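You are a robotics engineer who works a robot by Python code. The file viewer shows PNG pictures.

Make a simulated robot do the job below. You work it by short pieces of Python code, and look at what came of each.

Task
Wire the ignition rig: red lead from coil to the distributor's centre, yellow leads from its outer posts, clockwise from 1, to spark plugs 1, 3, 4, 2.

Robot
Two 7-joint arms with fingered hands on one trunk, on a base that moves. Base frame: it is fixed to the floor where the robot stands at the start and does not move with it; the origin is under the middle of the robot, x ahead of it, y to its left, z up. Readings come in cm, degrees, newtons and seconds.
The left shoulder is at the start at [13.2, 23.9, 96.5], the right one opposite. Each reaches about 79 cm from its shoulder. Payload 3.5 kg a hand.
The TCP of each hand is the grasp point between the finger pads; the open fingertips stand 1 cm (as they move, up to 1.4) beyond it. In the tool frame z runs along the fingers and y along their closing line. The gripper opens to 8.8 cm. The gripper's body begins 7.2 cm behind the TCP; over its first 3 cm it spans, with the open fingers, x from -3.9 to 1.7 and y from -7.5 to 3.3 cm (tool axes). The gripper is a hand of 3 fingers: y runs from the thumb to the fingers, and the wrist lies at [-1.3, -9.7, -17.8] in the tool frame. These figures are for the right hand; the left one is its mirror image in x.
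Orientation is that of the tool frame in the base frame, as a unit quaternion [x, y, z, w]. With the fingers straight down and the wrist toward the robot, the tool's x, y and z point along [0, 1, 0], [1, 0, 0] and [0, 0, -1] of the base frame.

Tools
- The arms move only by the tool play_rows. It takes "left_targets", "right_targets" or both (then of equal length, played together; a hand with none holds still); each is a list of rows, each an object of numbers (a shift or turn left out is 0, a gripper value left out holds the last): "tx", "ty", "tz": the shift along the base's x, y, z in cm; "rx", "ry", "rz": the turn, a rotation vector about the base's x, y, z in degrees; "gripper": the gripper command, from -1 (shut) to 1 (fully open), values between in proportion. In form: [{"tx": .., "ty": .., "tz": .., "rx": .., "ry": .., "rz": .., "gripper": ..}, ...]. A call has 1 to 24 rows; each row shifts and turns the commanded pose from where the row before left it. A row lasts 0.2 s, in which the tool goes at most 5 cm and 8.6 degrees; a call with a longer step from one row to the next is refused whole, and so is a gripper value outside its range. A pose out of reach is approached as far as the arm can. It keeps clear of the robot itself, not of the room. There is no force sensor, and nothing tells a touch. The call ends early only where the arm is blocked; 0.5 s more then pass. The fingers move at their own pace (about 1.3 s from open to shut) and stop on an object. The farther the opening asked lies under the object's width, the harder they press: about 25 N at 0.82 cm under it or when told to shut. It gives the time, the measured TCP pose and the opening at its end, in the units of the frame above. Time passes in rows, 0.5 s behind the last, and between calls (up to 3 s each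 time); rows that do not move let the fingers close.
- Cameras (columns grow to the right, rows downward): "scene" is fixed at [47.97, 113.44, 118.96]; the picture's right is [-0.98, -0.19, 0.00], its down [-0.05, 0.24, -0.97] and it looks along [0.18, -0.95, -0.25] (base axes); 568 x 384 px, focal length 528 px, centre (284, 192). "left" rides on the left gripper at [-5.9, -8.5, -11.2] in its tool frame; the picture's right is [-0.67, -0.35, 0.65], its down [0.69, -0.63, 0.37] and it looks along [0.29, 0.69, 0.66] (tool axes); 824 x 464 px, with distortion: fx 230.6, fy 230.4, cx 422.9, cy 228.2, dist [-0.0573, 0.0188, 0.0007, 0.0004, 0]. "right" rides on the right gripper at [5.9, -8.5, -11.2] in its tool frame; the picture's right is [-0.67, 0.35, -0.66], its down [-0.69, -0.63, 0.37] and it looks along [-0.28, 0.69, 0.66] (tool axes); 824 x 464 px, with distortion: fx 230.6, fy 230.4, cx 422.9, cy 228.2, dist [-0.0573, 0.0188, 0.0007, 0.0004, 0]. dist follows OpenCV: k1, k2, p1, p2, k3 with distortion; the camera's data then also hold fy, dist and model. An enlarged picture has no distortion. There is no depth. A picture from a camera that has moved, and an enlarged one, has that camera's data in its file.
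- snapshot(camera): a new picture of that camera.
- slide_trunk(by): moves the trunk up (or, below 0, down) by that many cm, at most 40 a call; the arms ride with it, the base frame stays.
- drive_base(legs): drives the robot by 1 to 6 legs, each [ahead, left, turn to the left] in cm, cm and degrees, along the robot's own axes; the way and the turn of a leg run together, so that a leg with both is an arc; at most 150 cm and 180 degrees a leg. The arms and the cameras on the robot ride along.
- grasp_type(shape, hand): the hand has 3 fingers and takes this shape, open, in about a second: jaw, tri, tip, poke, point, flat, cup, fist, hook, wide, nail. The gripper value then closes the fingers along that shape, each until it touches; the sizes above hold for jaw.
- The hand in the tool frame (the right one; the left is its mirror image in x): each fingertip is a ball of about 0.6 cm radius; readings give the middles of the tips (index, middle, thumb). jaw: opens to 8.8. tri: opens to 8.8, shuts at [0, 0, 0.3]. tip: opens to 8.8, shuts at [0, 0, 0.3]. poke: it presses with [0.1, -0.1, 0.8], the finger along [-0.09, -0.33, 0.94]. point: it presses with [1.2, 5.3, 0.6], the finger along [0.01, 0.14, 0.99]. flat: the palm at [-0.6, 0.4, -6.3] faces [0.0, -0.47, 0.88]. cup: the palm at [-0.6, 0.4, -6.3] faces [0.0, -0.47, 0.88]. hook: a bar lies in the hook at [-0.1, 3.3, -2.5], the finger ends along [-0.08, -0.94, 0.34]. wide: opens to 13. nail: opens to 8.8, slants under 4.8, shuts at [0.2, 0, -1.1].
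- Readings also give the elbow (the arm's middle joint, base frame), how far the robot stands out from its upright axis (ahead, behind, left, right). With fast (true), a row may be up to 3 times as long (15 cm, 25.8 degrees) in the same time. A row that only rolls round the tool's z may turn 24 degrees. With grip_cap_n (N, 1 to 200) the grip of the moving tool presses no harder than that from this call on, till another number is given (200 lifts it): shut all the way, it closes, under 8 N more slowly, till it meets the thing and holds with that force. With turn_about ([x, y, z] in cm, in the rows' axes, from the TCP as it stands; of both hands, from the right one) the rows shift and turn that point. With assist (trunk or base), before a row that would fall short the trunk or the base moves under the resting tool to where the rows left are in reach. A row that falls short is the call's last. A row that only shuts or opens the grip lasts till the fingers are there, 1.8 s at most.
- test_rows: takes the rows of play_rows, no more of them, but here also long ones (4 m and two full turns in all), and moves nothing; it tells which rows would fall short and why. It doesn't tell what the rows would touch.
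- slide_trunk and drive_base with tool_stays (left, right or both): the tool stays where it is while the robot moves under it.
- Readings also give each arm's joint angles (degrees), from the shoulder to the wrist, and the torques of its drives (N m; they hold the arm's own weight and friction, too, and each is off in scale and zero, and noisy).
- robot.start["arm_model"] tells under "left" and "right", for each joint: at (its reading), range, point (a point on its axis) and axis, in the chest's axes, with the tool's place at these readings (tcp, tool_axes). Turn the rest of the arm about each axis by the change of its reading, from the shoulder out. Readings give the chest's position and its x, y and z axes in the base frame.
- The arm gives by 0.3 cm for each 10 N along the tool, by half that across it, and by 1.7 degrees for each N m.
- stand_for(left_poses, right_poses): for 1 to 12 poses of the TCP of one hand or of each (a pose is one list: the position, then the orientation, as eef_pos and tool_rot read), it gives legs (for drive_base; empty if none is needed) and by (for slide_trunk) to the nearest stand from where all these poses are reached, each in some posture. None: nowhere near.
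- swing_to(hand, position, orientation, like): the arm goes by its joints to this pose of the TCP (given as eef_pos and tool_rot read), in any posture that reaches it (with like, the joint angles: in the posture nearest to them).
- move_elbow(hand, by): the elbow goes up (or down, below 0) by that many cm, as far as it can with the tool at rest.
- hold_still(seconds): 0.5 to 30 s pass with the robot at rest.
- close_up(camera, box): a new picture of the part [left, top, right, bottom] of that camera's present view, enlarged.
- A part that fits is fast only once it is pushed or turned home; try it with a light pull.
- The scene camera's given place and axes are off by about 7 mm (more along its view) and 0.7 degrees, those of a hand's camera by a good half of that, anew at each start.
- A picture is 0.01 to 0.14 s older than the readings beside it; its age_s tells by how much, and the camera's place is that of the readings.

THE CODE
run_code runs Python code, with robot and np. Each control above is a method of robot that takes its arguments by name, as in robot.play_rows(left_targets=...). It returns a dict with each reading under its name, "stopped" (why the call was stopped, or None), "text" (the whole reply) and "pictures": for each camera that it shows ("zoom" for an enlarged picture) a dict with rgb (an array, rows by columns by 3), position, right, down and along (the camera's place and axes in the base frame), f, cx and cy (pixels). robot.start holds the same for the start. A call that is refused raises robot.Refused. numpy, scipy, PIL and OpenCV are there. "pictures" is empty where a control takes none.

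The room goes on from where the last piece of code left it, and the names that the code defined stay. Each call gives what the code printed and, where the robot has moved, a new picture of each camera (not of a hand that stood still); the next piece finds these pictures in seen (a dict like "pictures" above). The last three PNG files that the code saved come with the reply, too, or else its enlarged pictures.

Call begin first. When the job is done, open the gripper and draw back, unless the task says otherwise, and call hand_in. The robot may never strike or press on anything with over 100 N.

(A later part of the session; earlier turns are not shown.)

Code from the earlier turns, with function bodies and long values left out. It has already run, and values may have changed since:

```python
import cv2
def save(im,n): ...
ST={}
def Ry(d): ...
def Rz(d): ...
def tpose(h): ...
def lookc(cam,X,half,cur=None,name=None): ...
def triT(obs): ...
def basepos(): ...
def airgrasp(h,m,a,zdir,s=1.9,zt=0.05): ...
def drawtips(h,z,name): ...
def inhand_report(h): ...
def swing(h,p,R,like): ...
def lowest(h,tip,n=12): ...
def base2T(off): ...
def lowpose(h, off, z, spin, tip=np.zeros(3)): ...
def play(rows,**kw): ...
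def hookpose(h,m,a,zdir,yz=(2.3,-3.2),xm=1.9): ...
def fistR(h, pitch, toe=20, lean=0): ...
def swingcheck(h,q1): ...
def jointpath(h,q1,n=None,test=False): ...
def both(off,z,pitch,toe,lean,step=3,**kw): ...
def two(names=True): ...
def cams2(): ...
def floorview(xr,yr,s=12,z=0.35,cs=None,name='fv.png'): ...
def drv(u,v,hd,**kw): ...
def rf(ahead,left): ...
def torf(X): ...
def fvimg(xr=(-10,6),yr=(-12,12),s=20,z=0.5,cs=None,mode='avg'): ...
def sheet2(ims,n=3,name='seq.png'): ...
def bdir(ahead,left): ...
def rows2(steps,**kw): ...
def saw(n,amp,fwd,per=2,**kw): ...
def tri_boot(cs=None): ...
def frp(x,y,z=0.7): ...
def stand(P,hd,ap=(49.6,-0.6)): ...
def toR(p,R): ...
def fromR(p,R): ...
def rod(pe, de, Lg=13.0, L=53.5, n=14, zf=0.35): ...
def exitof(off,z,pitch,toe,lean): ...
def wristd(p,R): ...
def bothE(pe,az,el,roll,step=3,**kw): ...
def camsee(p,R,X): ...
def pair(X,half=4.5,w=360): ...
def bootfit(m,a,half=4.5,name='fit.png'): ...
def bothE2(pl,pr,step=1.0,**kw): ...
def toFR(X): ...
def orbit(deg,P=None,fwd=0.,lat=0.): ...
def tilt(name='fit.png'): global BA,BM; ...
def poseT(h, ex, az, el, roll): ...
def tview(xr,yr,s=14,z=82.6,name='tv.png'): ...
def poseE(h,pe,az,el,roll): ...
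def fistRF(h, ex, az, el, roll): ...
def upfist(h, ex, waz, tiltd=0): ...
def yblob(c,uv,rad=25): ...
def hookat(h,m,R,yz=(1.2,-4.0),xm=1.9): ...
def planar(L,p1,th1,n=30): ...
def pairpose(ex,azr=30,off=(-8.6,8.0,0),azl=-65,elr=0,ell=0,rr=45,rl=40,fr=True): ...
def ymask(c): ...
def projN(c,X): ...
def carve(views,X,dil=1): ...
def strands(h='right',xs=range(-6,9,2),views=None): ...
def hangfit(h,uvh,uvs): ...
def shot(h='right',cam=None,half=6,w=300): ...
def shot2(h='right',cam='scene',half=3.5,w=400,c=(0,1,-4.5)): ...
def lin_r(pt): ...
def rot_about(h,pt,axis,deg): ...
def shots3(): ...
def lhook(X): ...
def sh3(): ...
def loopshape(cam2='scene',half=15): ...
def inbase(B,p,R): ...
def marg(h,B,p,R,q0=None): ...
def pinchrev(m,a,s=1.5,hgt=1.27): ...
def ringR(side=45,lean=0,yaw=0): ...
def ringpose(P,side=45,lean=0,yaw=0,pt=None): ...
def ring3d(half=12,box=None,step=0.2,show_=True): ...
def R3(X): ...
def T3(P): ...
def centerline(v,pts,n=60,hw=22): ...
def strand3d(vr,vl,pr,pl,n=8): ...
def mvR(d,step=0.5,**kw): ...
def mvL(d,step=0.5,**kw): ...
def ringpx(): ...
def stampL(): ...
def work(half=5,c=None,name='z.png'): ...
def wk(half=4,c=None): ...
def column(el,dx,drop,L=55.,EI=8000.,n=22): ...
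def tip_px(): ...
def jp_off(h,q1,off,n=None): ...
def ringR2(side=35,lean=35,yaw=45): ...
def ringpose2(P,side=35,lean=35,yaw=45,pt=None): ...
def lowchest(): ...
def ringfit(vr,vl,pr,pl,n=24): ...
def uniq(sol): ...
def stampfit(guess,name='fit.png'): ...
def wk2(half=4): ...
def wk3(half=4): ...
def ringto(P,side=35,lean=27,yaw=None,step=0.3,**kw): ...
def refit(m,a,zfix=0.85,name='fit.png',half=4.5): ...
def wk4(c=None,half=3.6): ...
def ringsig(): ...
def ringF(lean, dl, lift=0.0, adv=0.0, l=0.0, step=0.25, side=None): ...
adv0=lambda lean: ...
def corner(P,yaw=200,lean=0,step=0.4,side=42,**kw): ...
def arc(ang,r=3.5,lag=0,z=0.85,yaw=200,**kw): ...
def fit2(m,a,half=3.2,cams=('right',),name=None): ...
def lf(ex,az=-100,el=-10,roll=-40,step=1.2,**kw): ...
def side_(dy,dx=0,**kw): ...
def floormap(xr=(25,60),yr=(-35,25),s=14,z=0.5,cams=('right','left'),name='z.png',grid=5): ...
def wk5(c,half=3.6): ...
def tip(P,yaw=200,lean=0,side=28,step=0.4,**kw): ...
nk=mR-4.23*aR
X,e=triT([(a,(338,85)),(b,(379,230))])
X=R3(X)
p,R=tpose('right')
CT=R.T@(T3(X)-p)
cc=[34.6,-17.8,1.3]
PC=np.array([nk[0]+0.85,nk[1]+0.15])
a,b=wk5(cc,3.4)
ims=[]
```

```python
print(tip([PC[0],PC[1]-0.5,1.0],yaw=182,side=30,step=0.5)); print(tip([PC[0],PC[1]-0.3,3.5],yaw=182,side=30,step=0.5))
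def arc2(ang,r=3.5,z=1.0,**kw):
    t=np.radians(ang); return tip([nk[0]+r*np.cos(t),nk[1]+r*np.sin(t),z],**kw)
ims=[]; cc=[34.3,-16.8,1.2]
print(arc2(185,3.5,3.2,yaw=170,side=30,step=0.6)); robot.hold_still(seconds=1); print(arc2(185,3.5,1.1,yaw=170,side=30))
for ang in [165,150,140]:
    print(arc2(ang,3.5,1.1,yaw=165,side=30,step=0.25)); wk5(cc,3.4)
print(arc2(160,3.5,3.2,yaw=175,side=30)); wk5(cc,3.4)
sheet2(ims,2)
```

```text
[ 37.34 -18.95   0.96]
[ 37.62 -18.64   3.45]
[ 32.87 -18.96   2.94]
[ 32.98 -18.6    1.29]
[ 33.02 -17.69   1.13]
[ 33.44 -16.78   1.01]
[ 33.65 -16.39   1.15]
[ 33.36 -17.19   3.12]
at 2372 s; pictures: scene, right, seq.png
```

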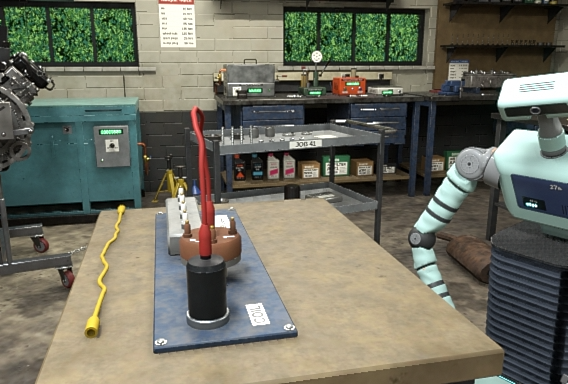

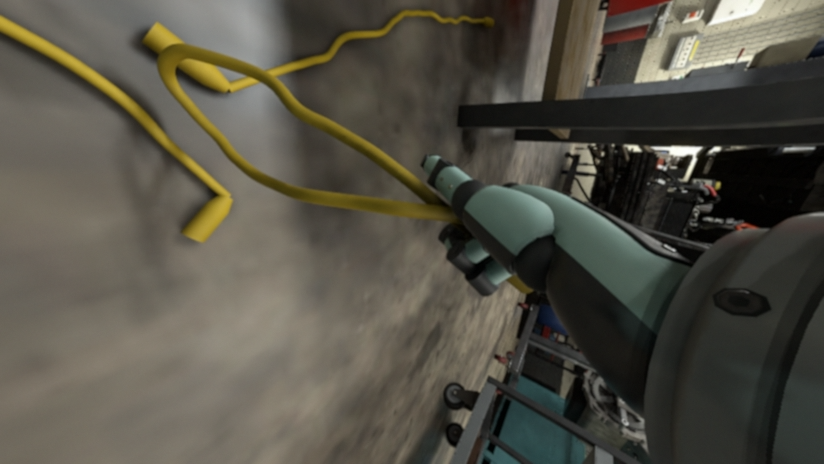

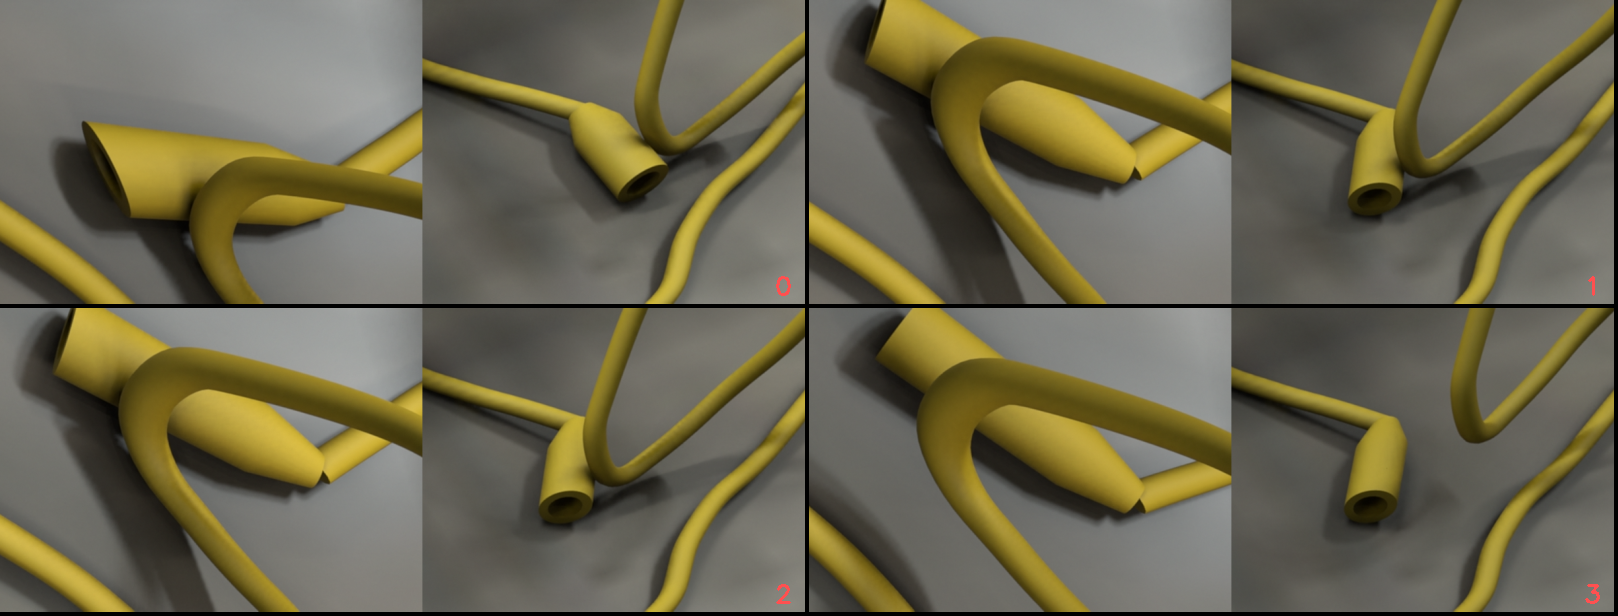

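```python
t=np.radians(120); mR,aR=refit(nk+4.23*np.array([np.cos(t),np.sin(t),0]),[np.cos(t),np.sin(t),0],name=None); nk=mR-4.23*aR
PC=np.array([nk[0]+1.0,nk[1]+0.1]); ims=[]; cc=[nk[0]-0.8,nk[1]+1.5,1.3]
print(tip([PC[0],PC[1],3.2],yaw=185,side=33,step=0.6)); robot.hold_still(seconds=1.5)
for zz,dy in [(1.7,0),(1.0,-0.2),(0.3,-0.6),(-0.4,-1.0),(-1.0,-1.5),(-1.5,-2.2)]:
    print(tip([PC[0],PC[1]+dy,zz],yaw=185,side=33,step=0.25)); wk5(cc,3.4)
sheet2(ims,2)
```

```text
mouth [ 34.27 -14.77   0.84] axis [-0.51  0.86 -0.01] neck [ 36.41 -18.41   0.87]
[ 37.53 -18.4    3.14]
[ 37.35 -18.55   1.62]
[ 37.6  -18.37   1.04]
[ 37.21 -19.05   0.17]
[ 37.38 -19.27  -0.28]
[ 37.47 -19.57  -0.86]
[ 37.55 -20.49  -1.59]
at 2384 s; pictures: scene, right, seq.png
```

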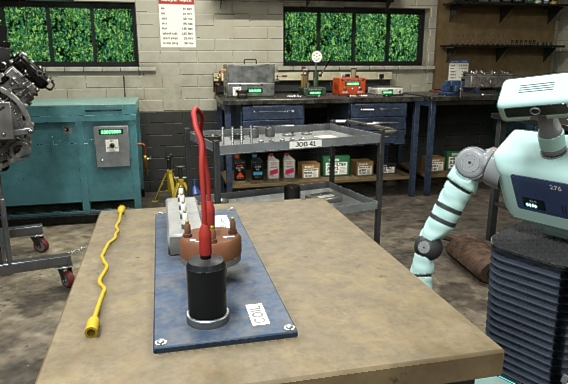

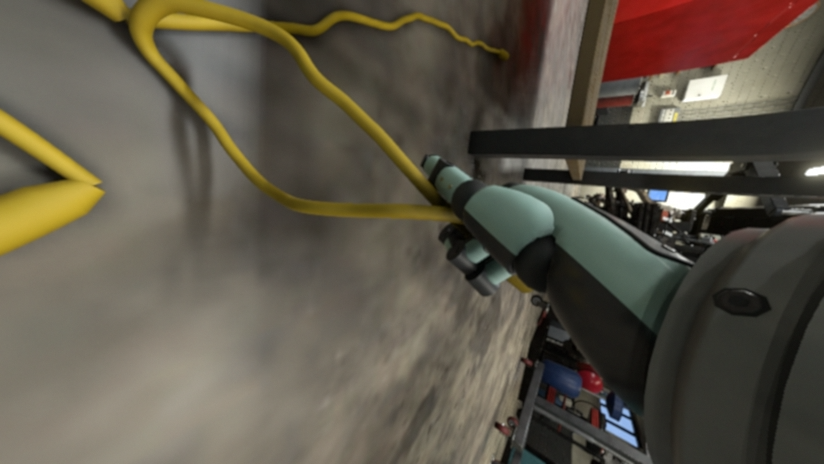

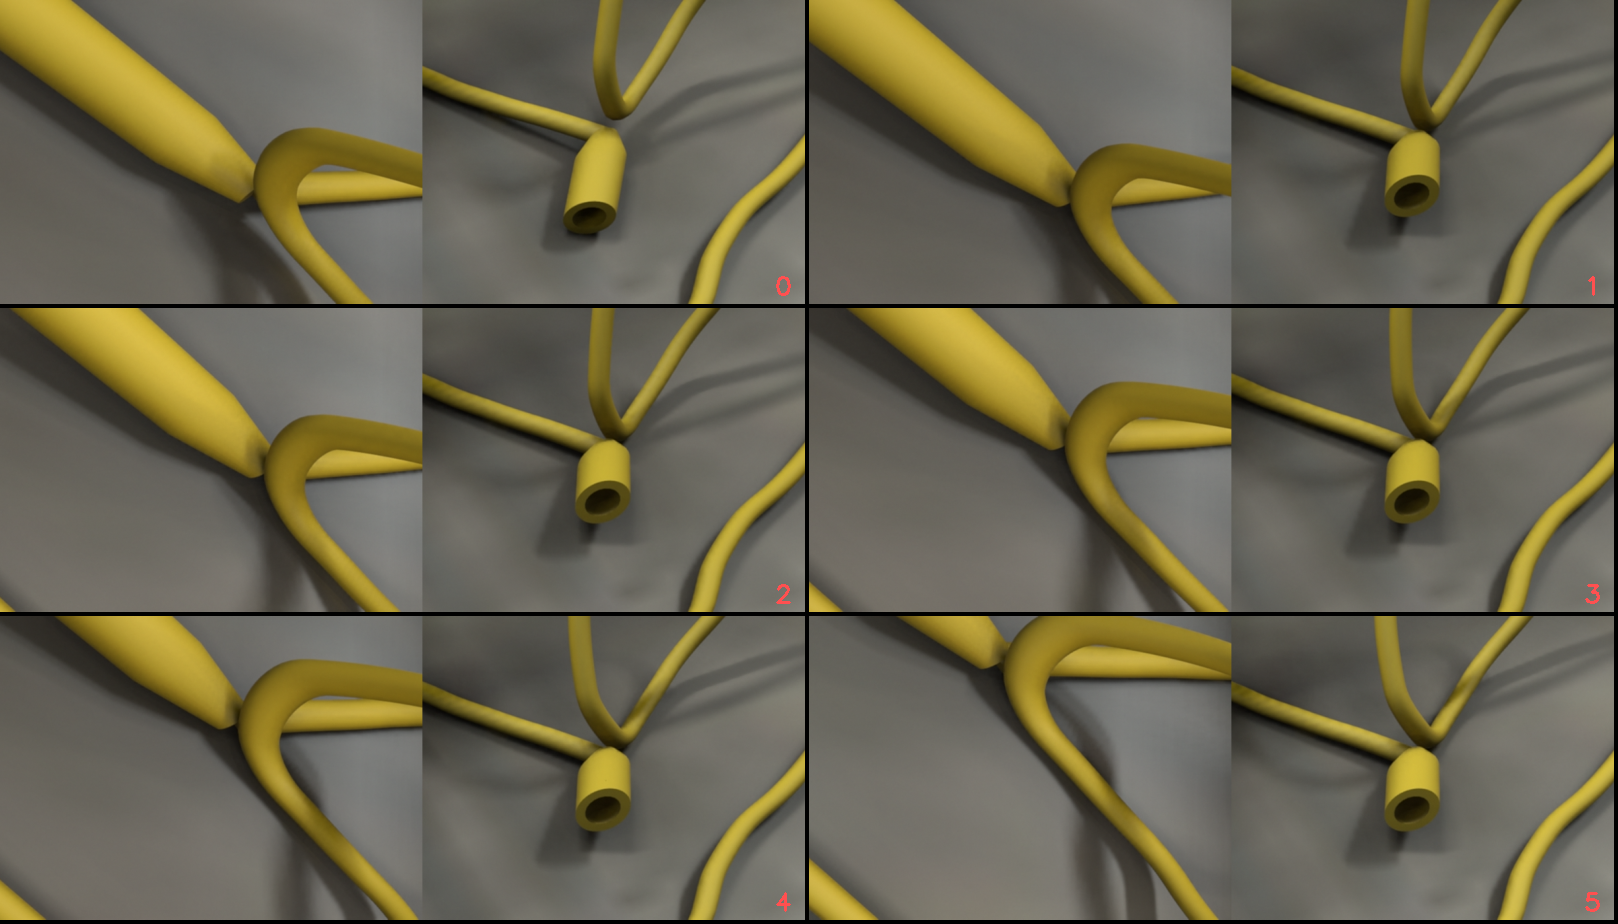

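```python
print(tip([PC[0],PC[1]-1.1,-0.6],yaw=185,side=33,step=0.25))
ims=[]
def wk6(c,half=5):
    b=lookc('left',T3(c),half); ims.append(cv2.resize(b['rgb'],None,fx=0.66,fy=0.66,interpolation=cv2.INTER_AREA)); return b
cc=[33,-17,1]
for ex,az in [([37,12,21],-104),([43,11,21],-110),([48,9,22],-116)]:
    lf(ex,az=az,el=15,roll=-32,step=0.8); wk6(cc)
    if ST['stopped']: break
sheet2(ims,3)
```

```text
[ 37.27 -19.54  -0.59]
L [36.91 12.09 21.03] [ 42.  30. -81.  59. -32. -21. 124.] None
L [43.11 10.92 21.  ] [ 51.  26. -84.  47. -31.  -9. 120.] None
L [47.78  8.95 21.93] [ 59.  21. -88.  36. -31.   2. 116.] None
at 2392 s; pictures: scene, right, left, seq.png
```

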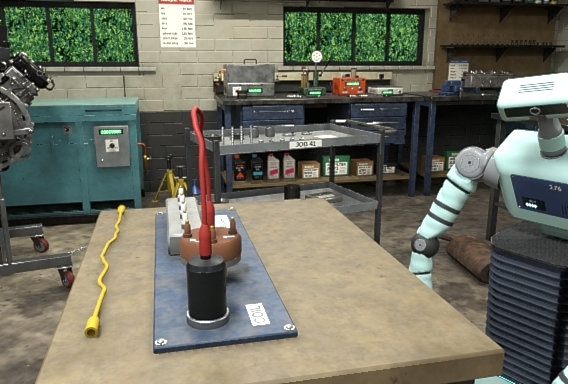

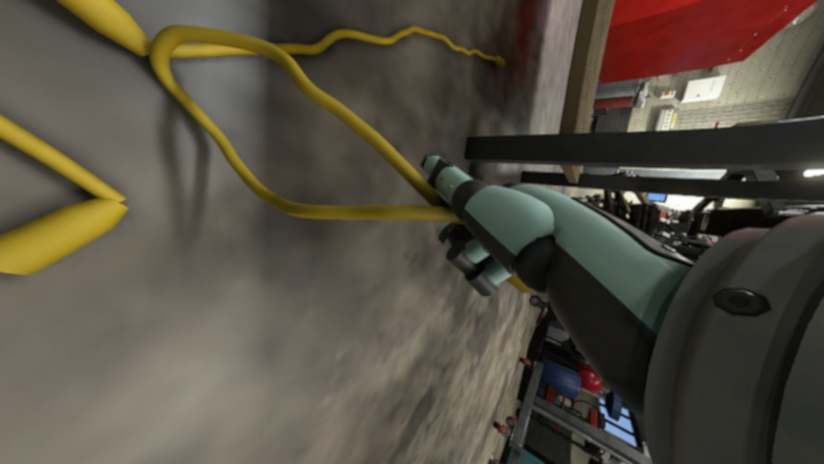

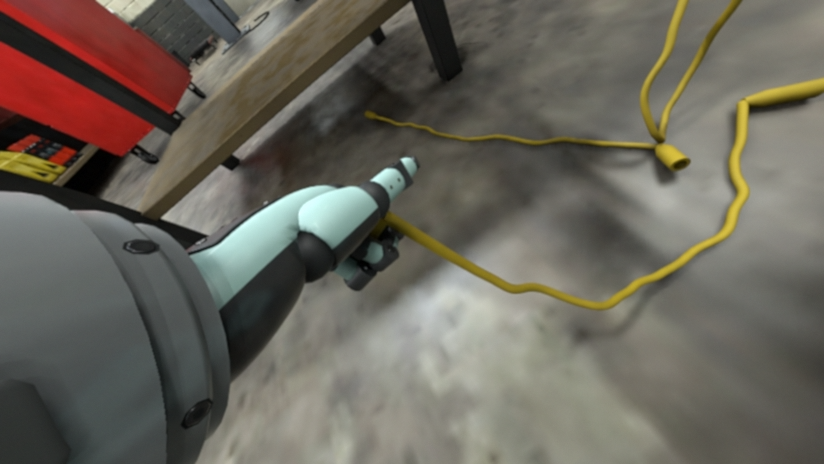

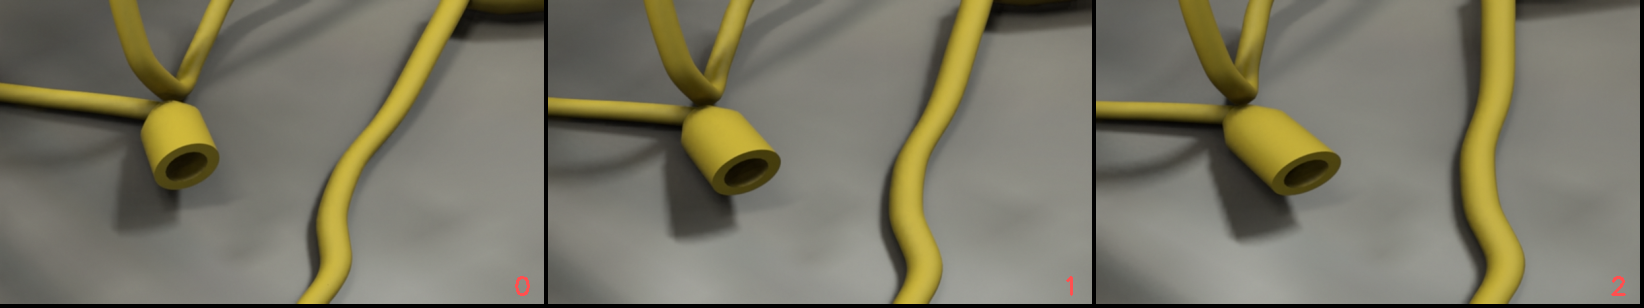

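```python
ims=[]
for ex in [[51,10,23.5],[53,11.5,24],[54.3,13.2,24.5],[55.3,14.8,24.8]]:
    lf(ex,az=-122,el=8,roll=-40,step=0.6); wk6(cc)
    if ST['stopped']: break
sheet2(ims,2)
```

```text
L [51.1  10.19 23.45] [ 56.  22. -74.  37. -40.   1. 104.] None
L [53.   11.2  24.03] [ 58.  23. -73.  35. -40.   4. 103.] None
L [54.4  13.32 24.64] [ 58.  24. -70.  33. -41.   9.  99.] None
L [55.29 14.8  24.55] [ 59.  22. -66.  28. -41.  14.  94.] None
at 2399 s; pictures: scene, left, seq.png
```

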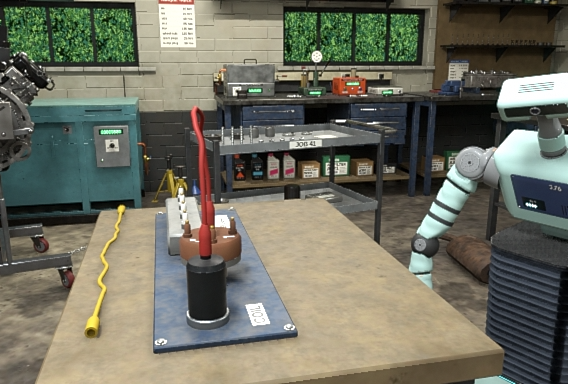

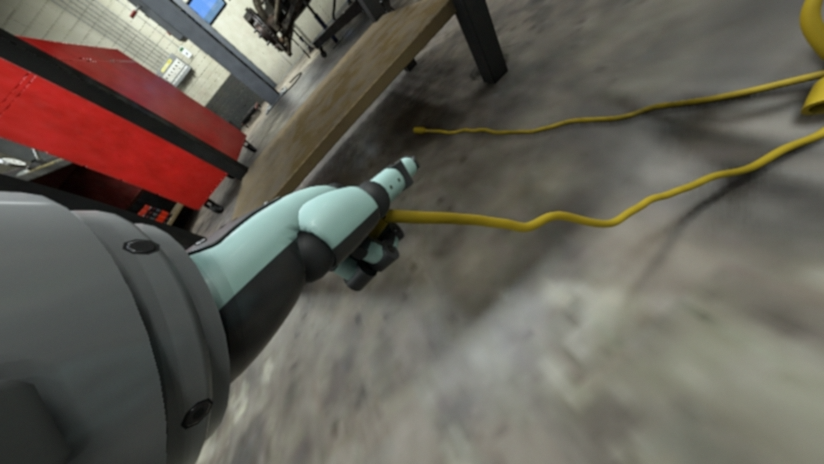

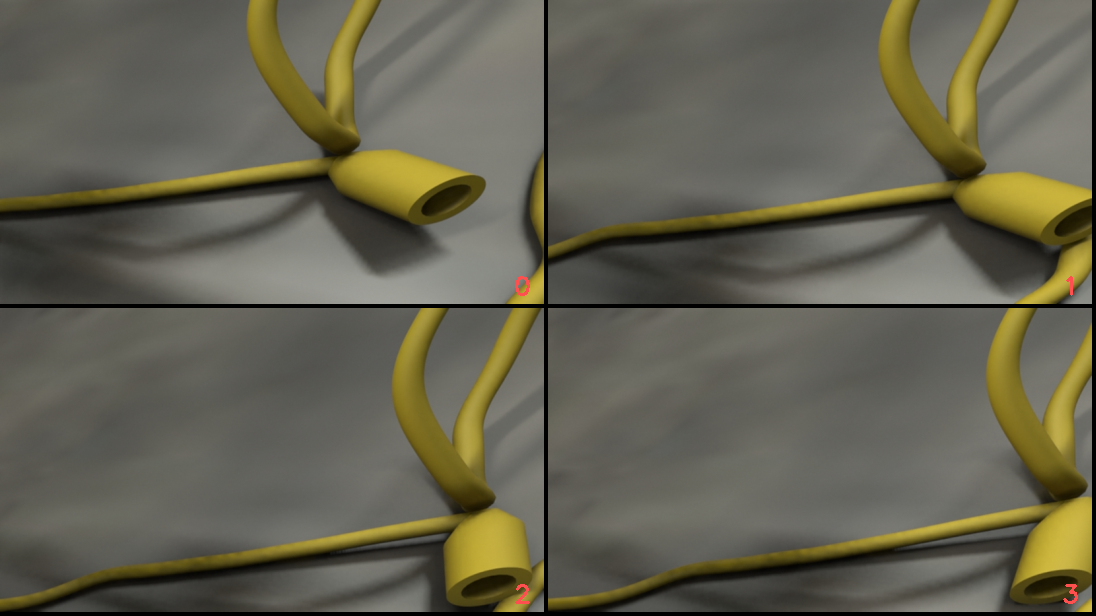

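```python
lf([53.5,11.5,27],az=-108,el=22,roll=-38,step=0.8)
a=lookc('right',T3([35,-18,1]),5); b=lookc('left',T3([35,-17,1]),5); save(np.hstack([a['rgb'],b['rgb']]),'z2.png')
floormap(xr=(26,46),yr=(-30,-2),s=28,cams=('left',))
```

```text
L [53.39 11.39 27.29] [ 58.  30. -76.  48. -30.   2. 117.] None
at 2401 s; pictures: scene, left, z2.png, z.png
```

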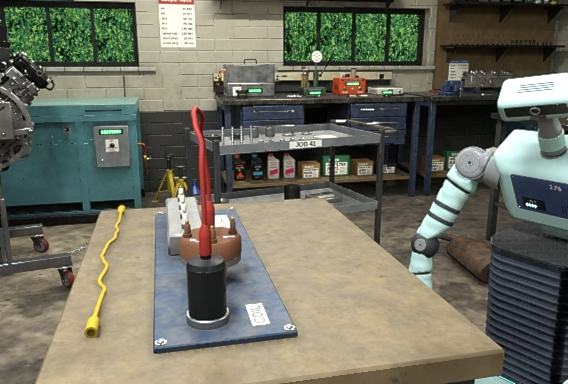

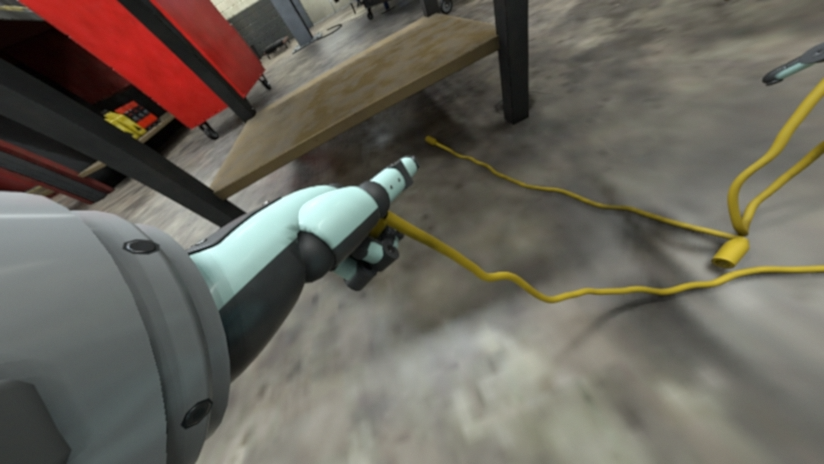

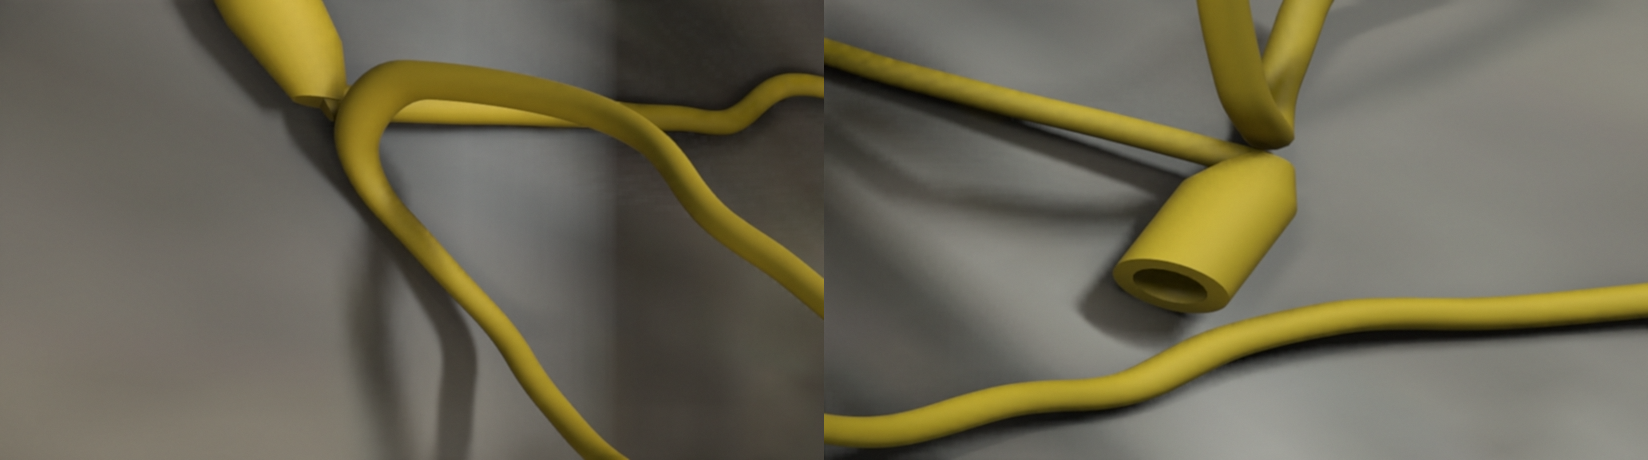

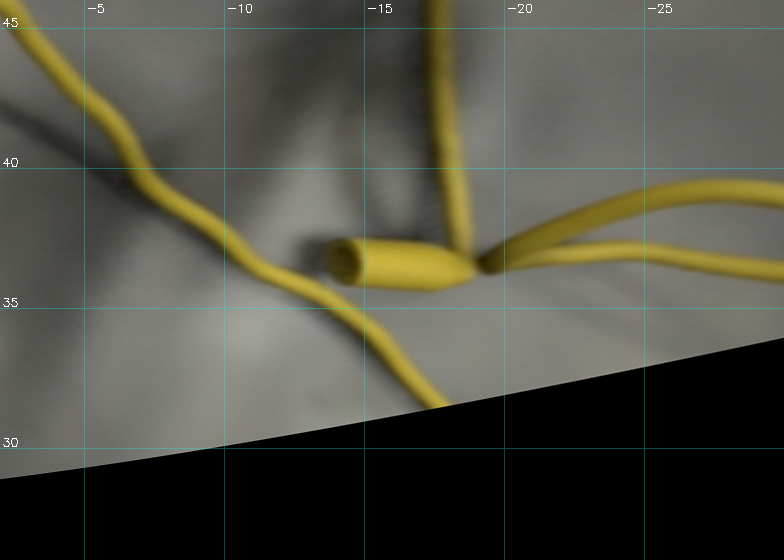

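```python
print(tip([PC[0],PC[1]-0.3,1.0],yaw=185,side=33,step=0.4)); print(tip([PC[0],PC[1],3.3],yaw=185,side=33,step=0.5))
print(tip([38.5,-15,3.3],yaw=178,side=30,step=0.6))
t=np.radians(88); mR,aR=refit(nk+4.23*np.array([np.cos(t),np.sin(t),0]),[np.cos(t),np.sin(t),0],name=None); nk=mR-4.23*aR
lf([51,12,26],az=-104,el=26,roll=-38,step=0.8)
ims=[]; cc=[34.8,-16.3,1.2]
print(arc2(58,3.7,3.0,yaw=175,side=28)); robot.hold_still(seconds=1); print(arc2(58,3.7,1.15,yaw=175,side=28)); wk5(cc,3.8)
for ang,yaw in [(85,180),(105,190),(122,200)]:
    print(arc2(ang,3.6,1.1,yaw=yaw,side=28,step=0.3)); wk5(cc,3.8)
sheet2(ims,2)
```

```text
[ 37.02 -18.62   0.86]
[ 37.59 -18.39   3.39]
[ 38.43 -14.88   3.27]
mouth [ 36.73 -13.88   0.84] axis [ 0.07  1.   -0.  ] neck [ 36.41 -18.1    0.85]
L [51.02 12.14 25.82] [ 50.  28. -63.  46. -33.   7. 110.] None
[ 38.31 -15.     3.11]
[ 38.35 -14.82   1.17]
[ 36.92 -14.53   1.11]
[ 35.3  -14.8    0.87]
[ 34.42 -14.75   1.4 ]
at 2414 s; pictures: scene, right, left, seq.png
```

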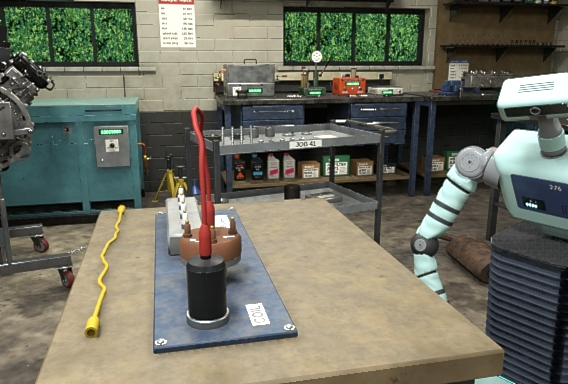

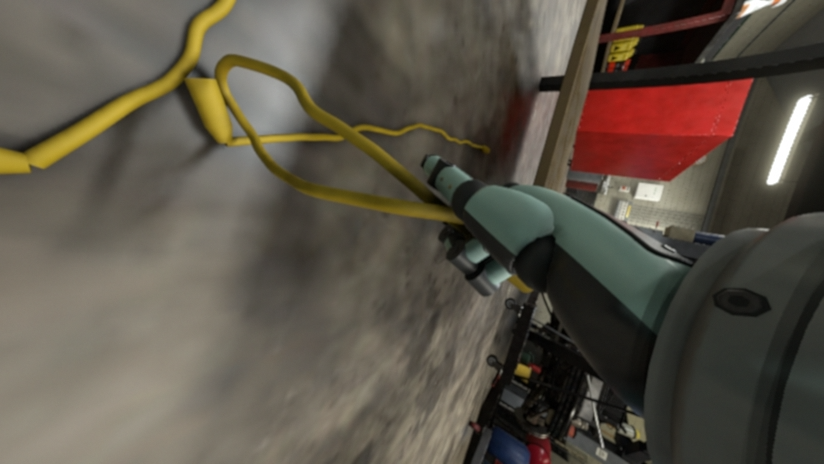

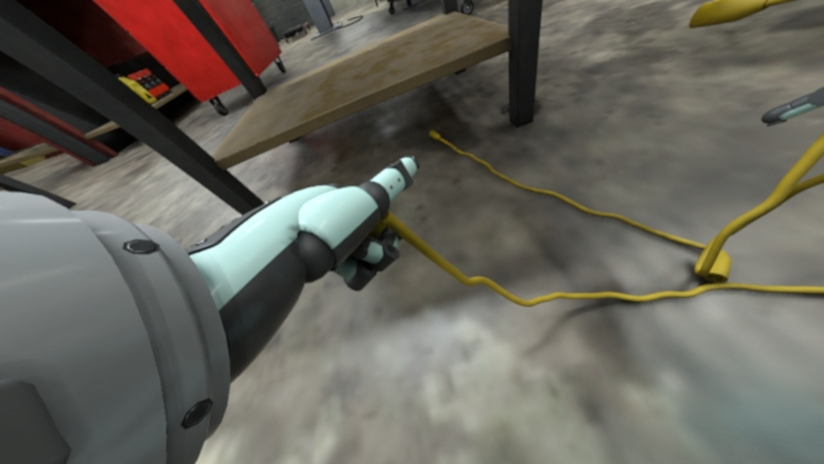

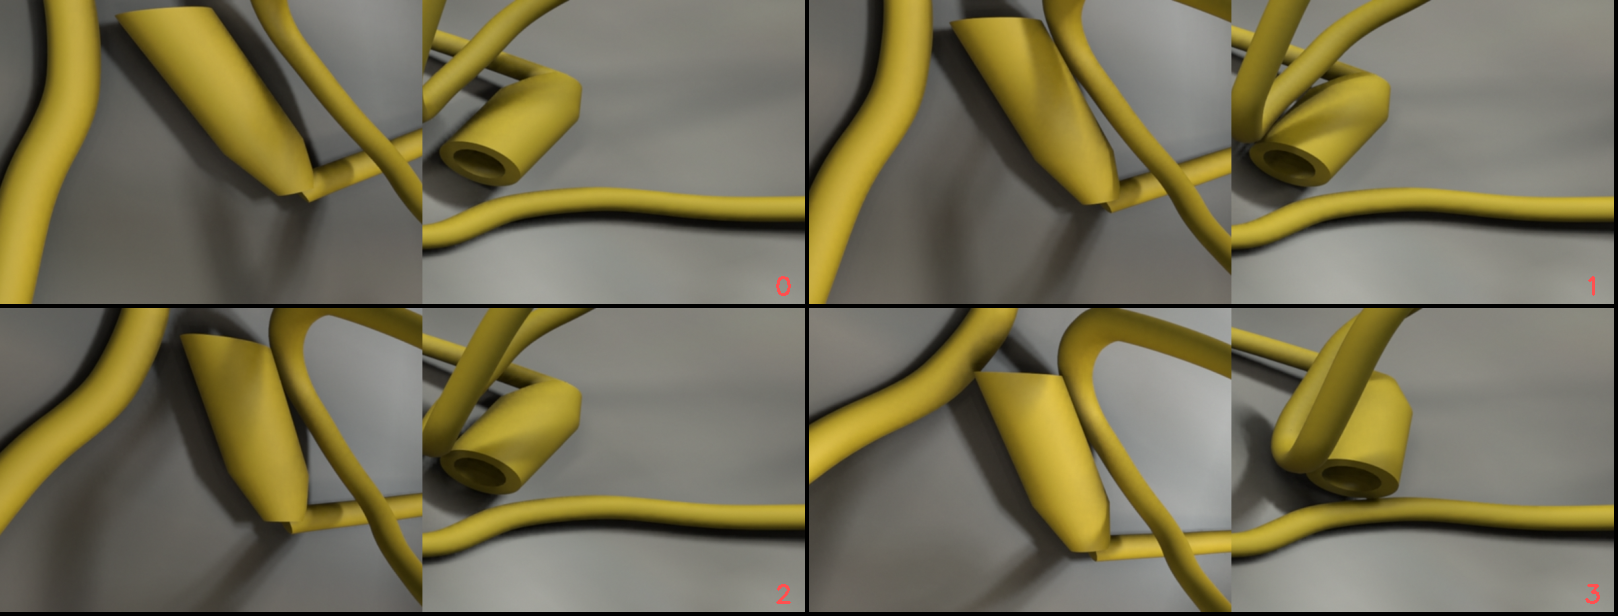

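```python
ims=[]
for P,yaw in [([33.8,-16.3,1.25],206),([32.8,-17.2,1.3],212),([31.8,-18.0,1.35],216)]:
    print(tip(P,yaw=yaw,side=28,step=0.3),ST['stopped']); wk5(cc,3.8)
sheet2(ims,2)
```

```text
[ 33.87 -16.55   1.09] None
[ 32.85 -17.13   1.28] None
[ 31.74 -18.     1.36] None
at 2417 s; pictures: scene, right, seq.png
```

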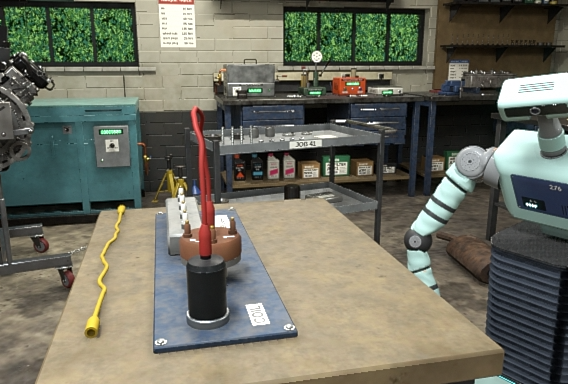

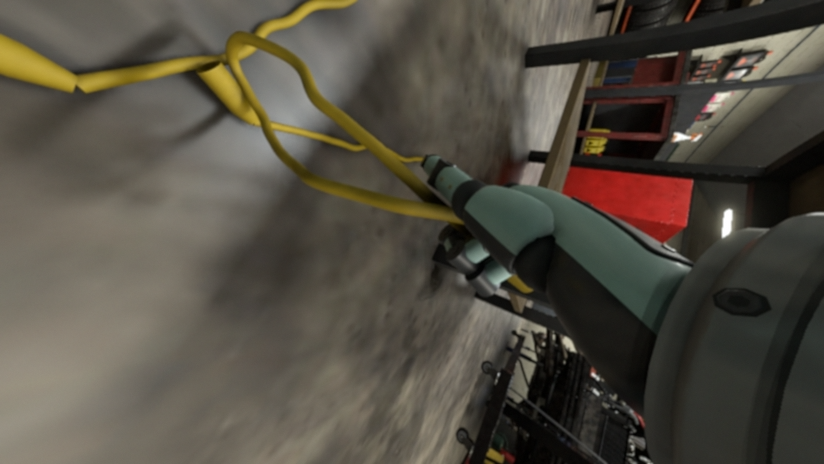

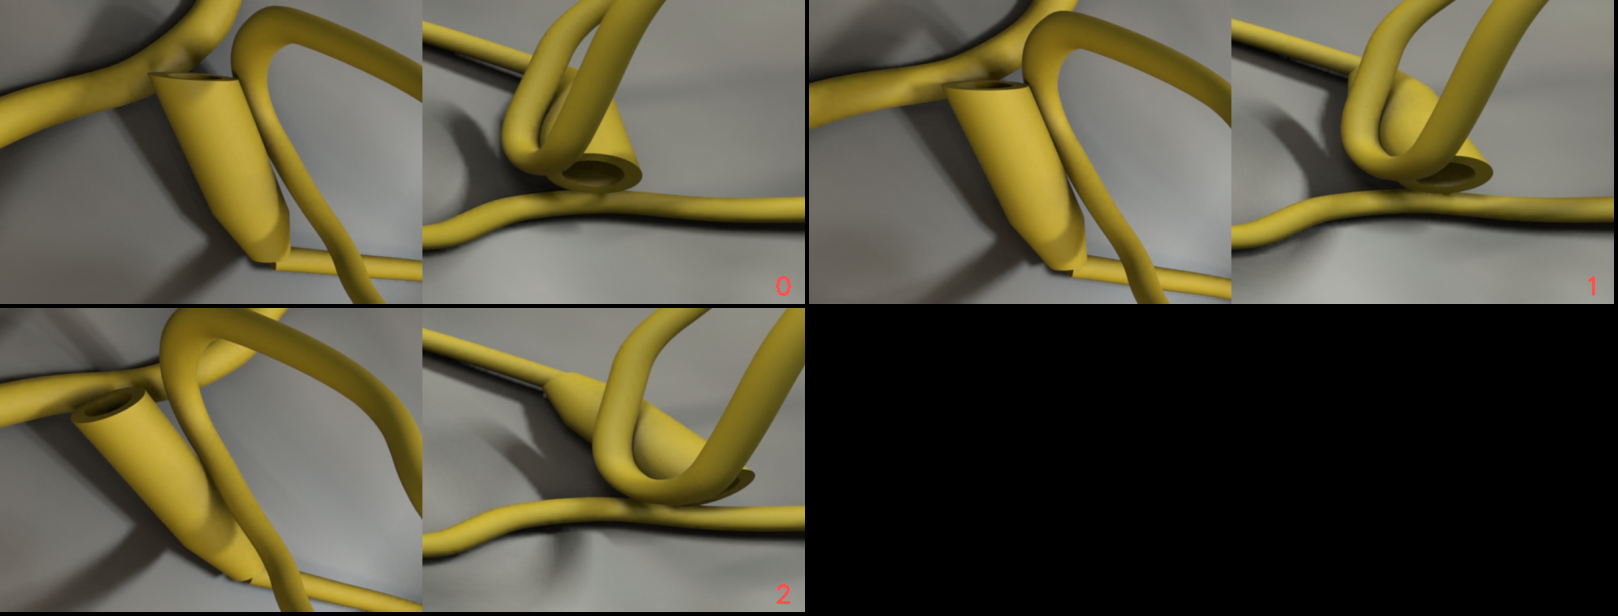

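```python
ims=[]
a,b=wk5([34,-17,1.2],3.2)
print(tip([33.5,-16.0,1.5],yaw=214,side=28,step=0.3)); wk5([34,-17,1.2],3.2)
print(tip([34.8,-14.8,3.5],yaw=210,side=28,step=0.4)); a,b=wk5([34,-17,1.2],3.2)
sheet2(ims,2); save(np.hstack([a['rgb'],b['rgb']]),'z.png')
```

```text
[ 33.5  -15.93   1.49]
[ 34.86 -14.87   3.59]
at 2421 s; pictures: scene, right, seq.png, z.png
```

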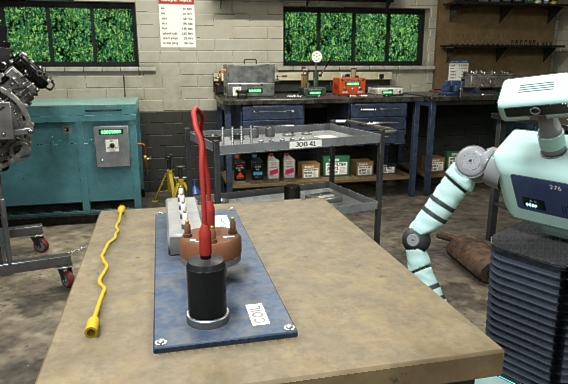

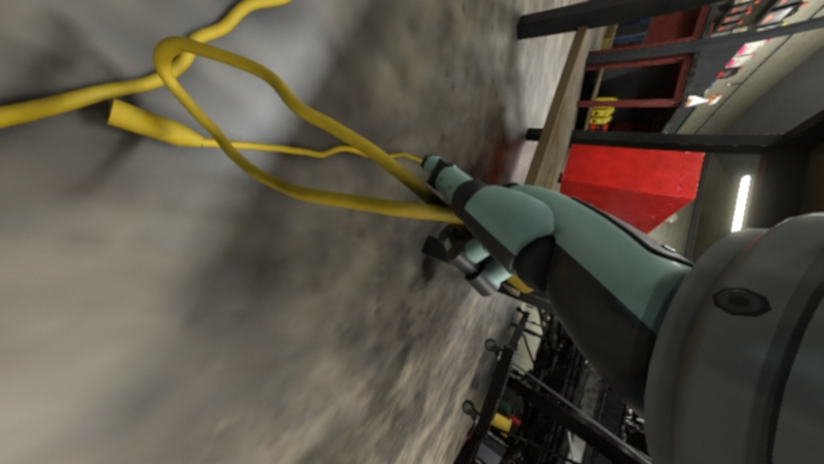

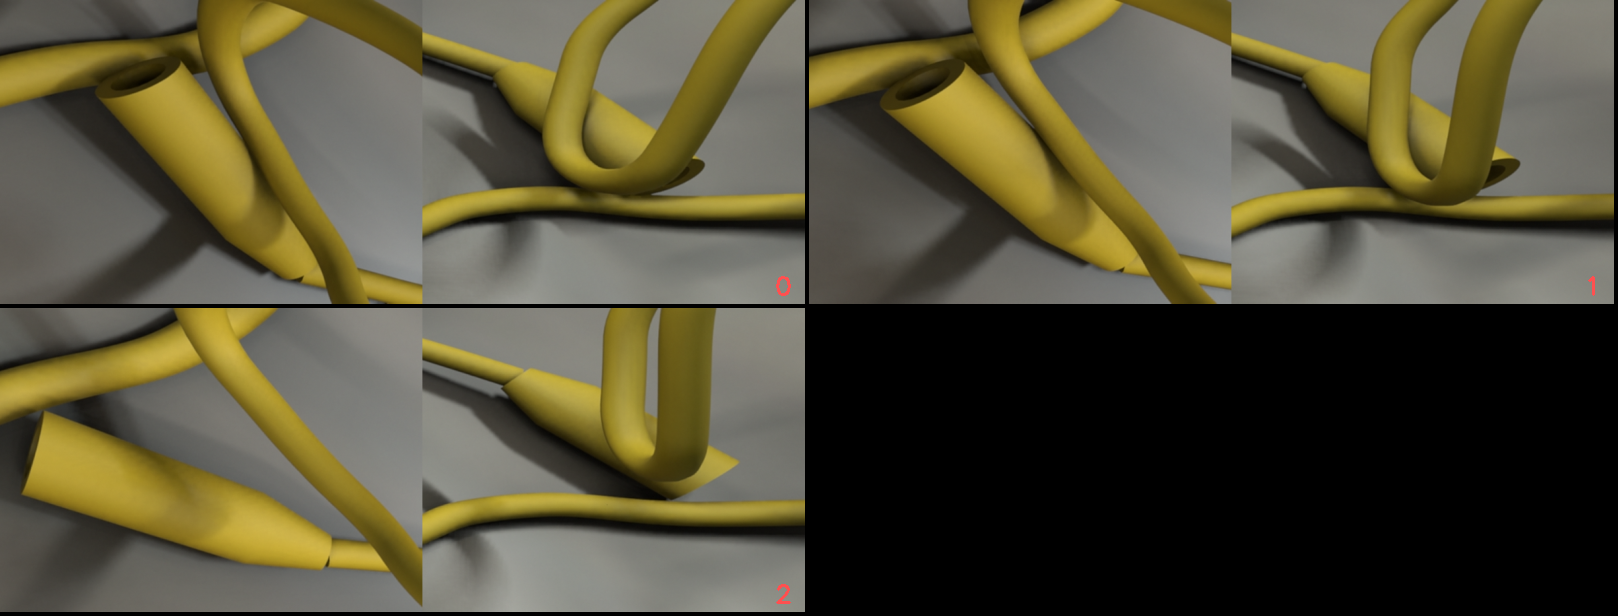

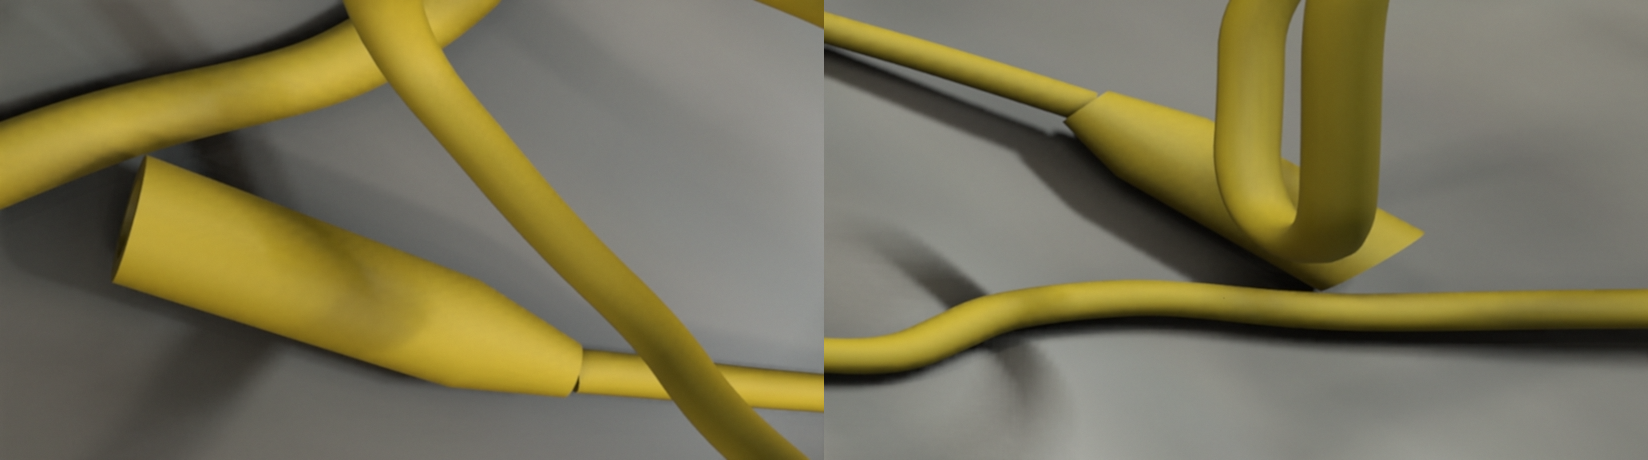

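```python
print(tip([36,-17,8],yaw=170,side=30,step=0.8))
t=np.radians(163); mR,aR=refit(nk+4.23*np.array([np.cos(t),np.sin(t),0]),[np.cos(t),np.sin(t),0],name=None); nk=mR-4.23*aR
NK=T3(nk); AT=Rz(basepos()[2])@aR
floormap(xr=(18,44),yr=(-32,-4),s=24)
```

```text
[ 36.21 -17.04   7.9 ]
mouth [ 32.28 -17.8    0.85] axis [-0.98  0.2  -0.  ] neck [ 36.42 -18.66   0.85]
at 2424 s; pictures: scene, right, z.png
```

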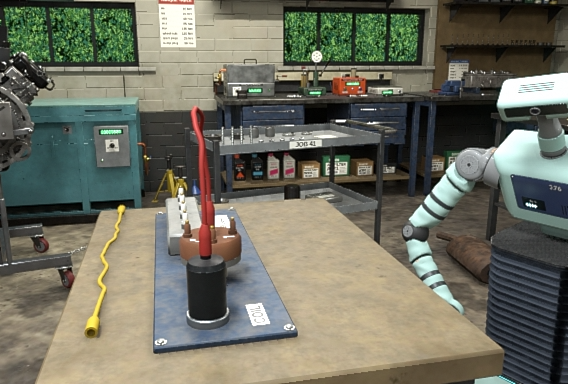

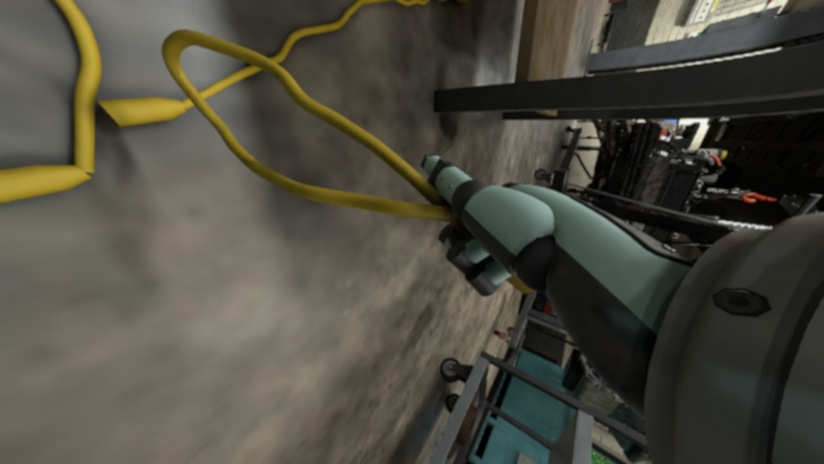

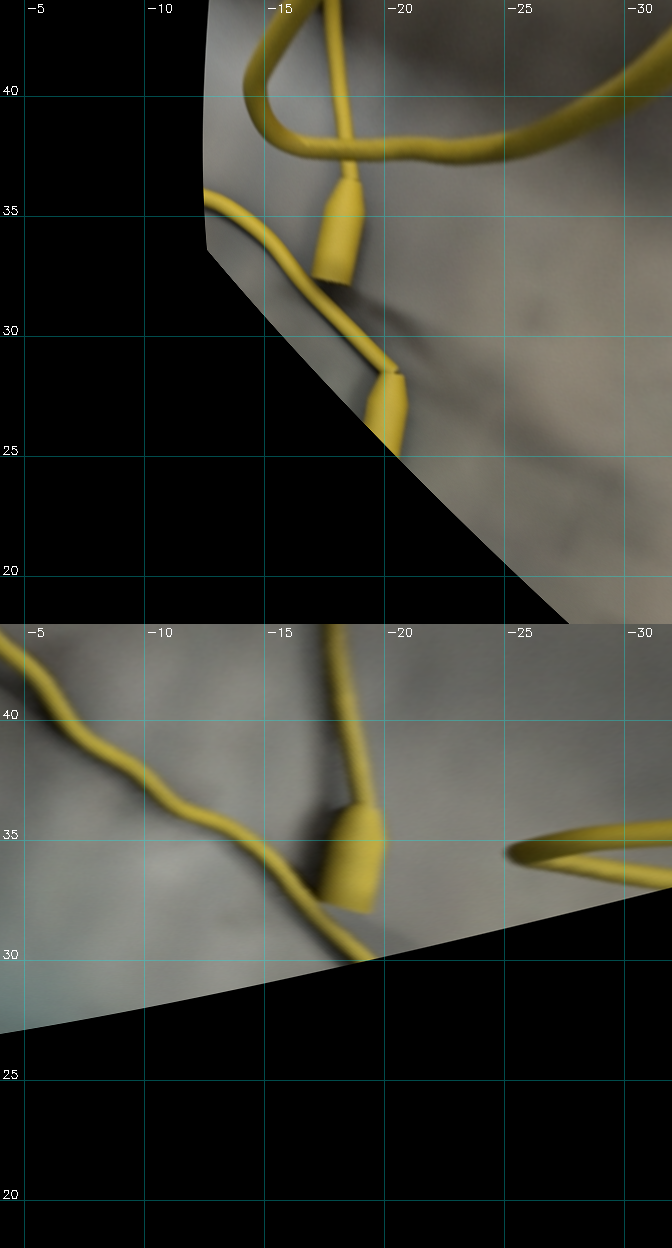

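```python
lf([47,13,23],az=-100,el=22,roll=-36,step=0.8)
side_(0,-3)
for h_,x_ in [(8,40),(-9,39),(-25,37.5)]:
    B=NK[:2]-(Rz(h_)@np.array([x_,-18,0]))[:2]; r=drv(B[0],B[1],h_)
hh=-25
nk=R3(NK); aR=Rz(-basepos()[2])@AT; mR=nk+4.23*aR; print(nk,mR)
print(tip([35.5,-18,8],yaw=195,side=30,step=0.8))
floormap(xr=(24,50),yr=(-32,0),s=22)
```

```text
L [47.12 12.79 22.99] [ 44.  26. -60.  47. -33.  -0. 108.] None
base [-34.4 -46.9  24.6] None
base [-34.  -36.    7.8] None
base [-27.5 -24.6  -9.2] None
base [-17.4 -15.9 -25.5] None
[ 37.19 -17.94   0.85] [ 33.86 -20.55   0.85]
[ 35.42 -17.81   8.05]
at 2434 s; pictures: scene, right, left, z.png
```

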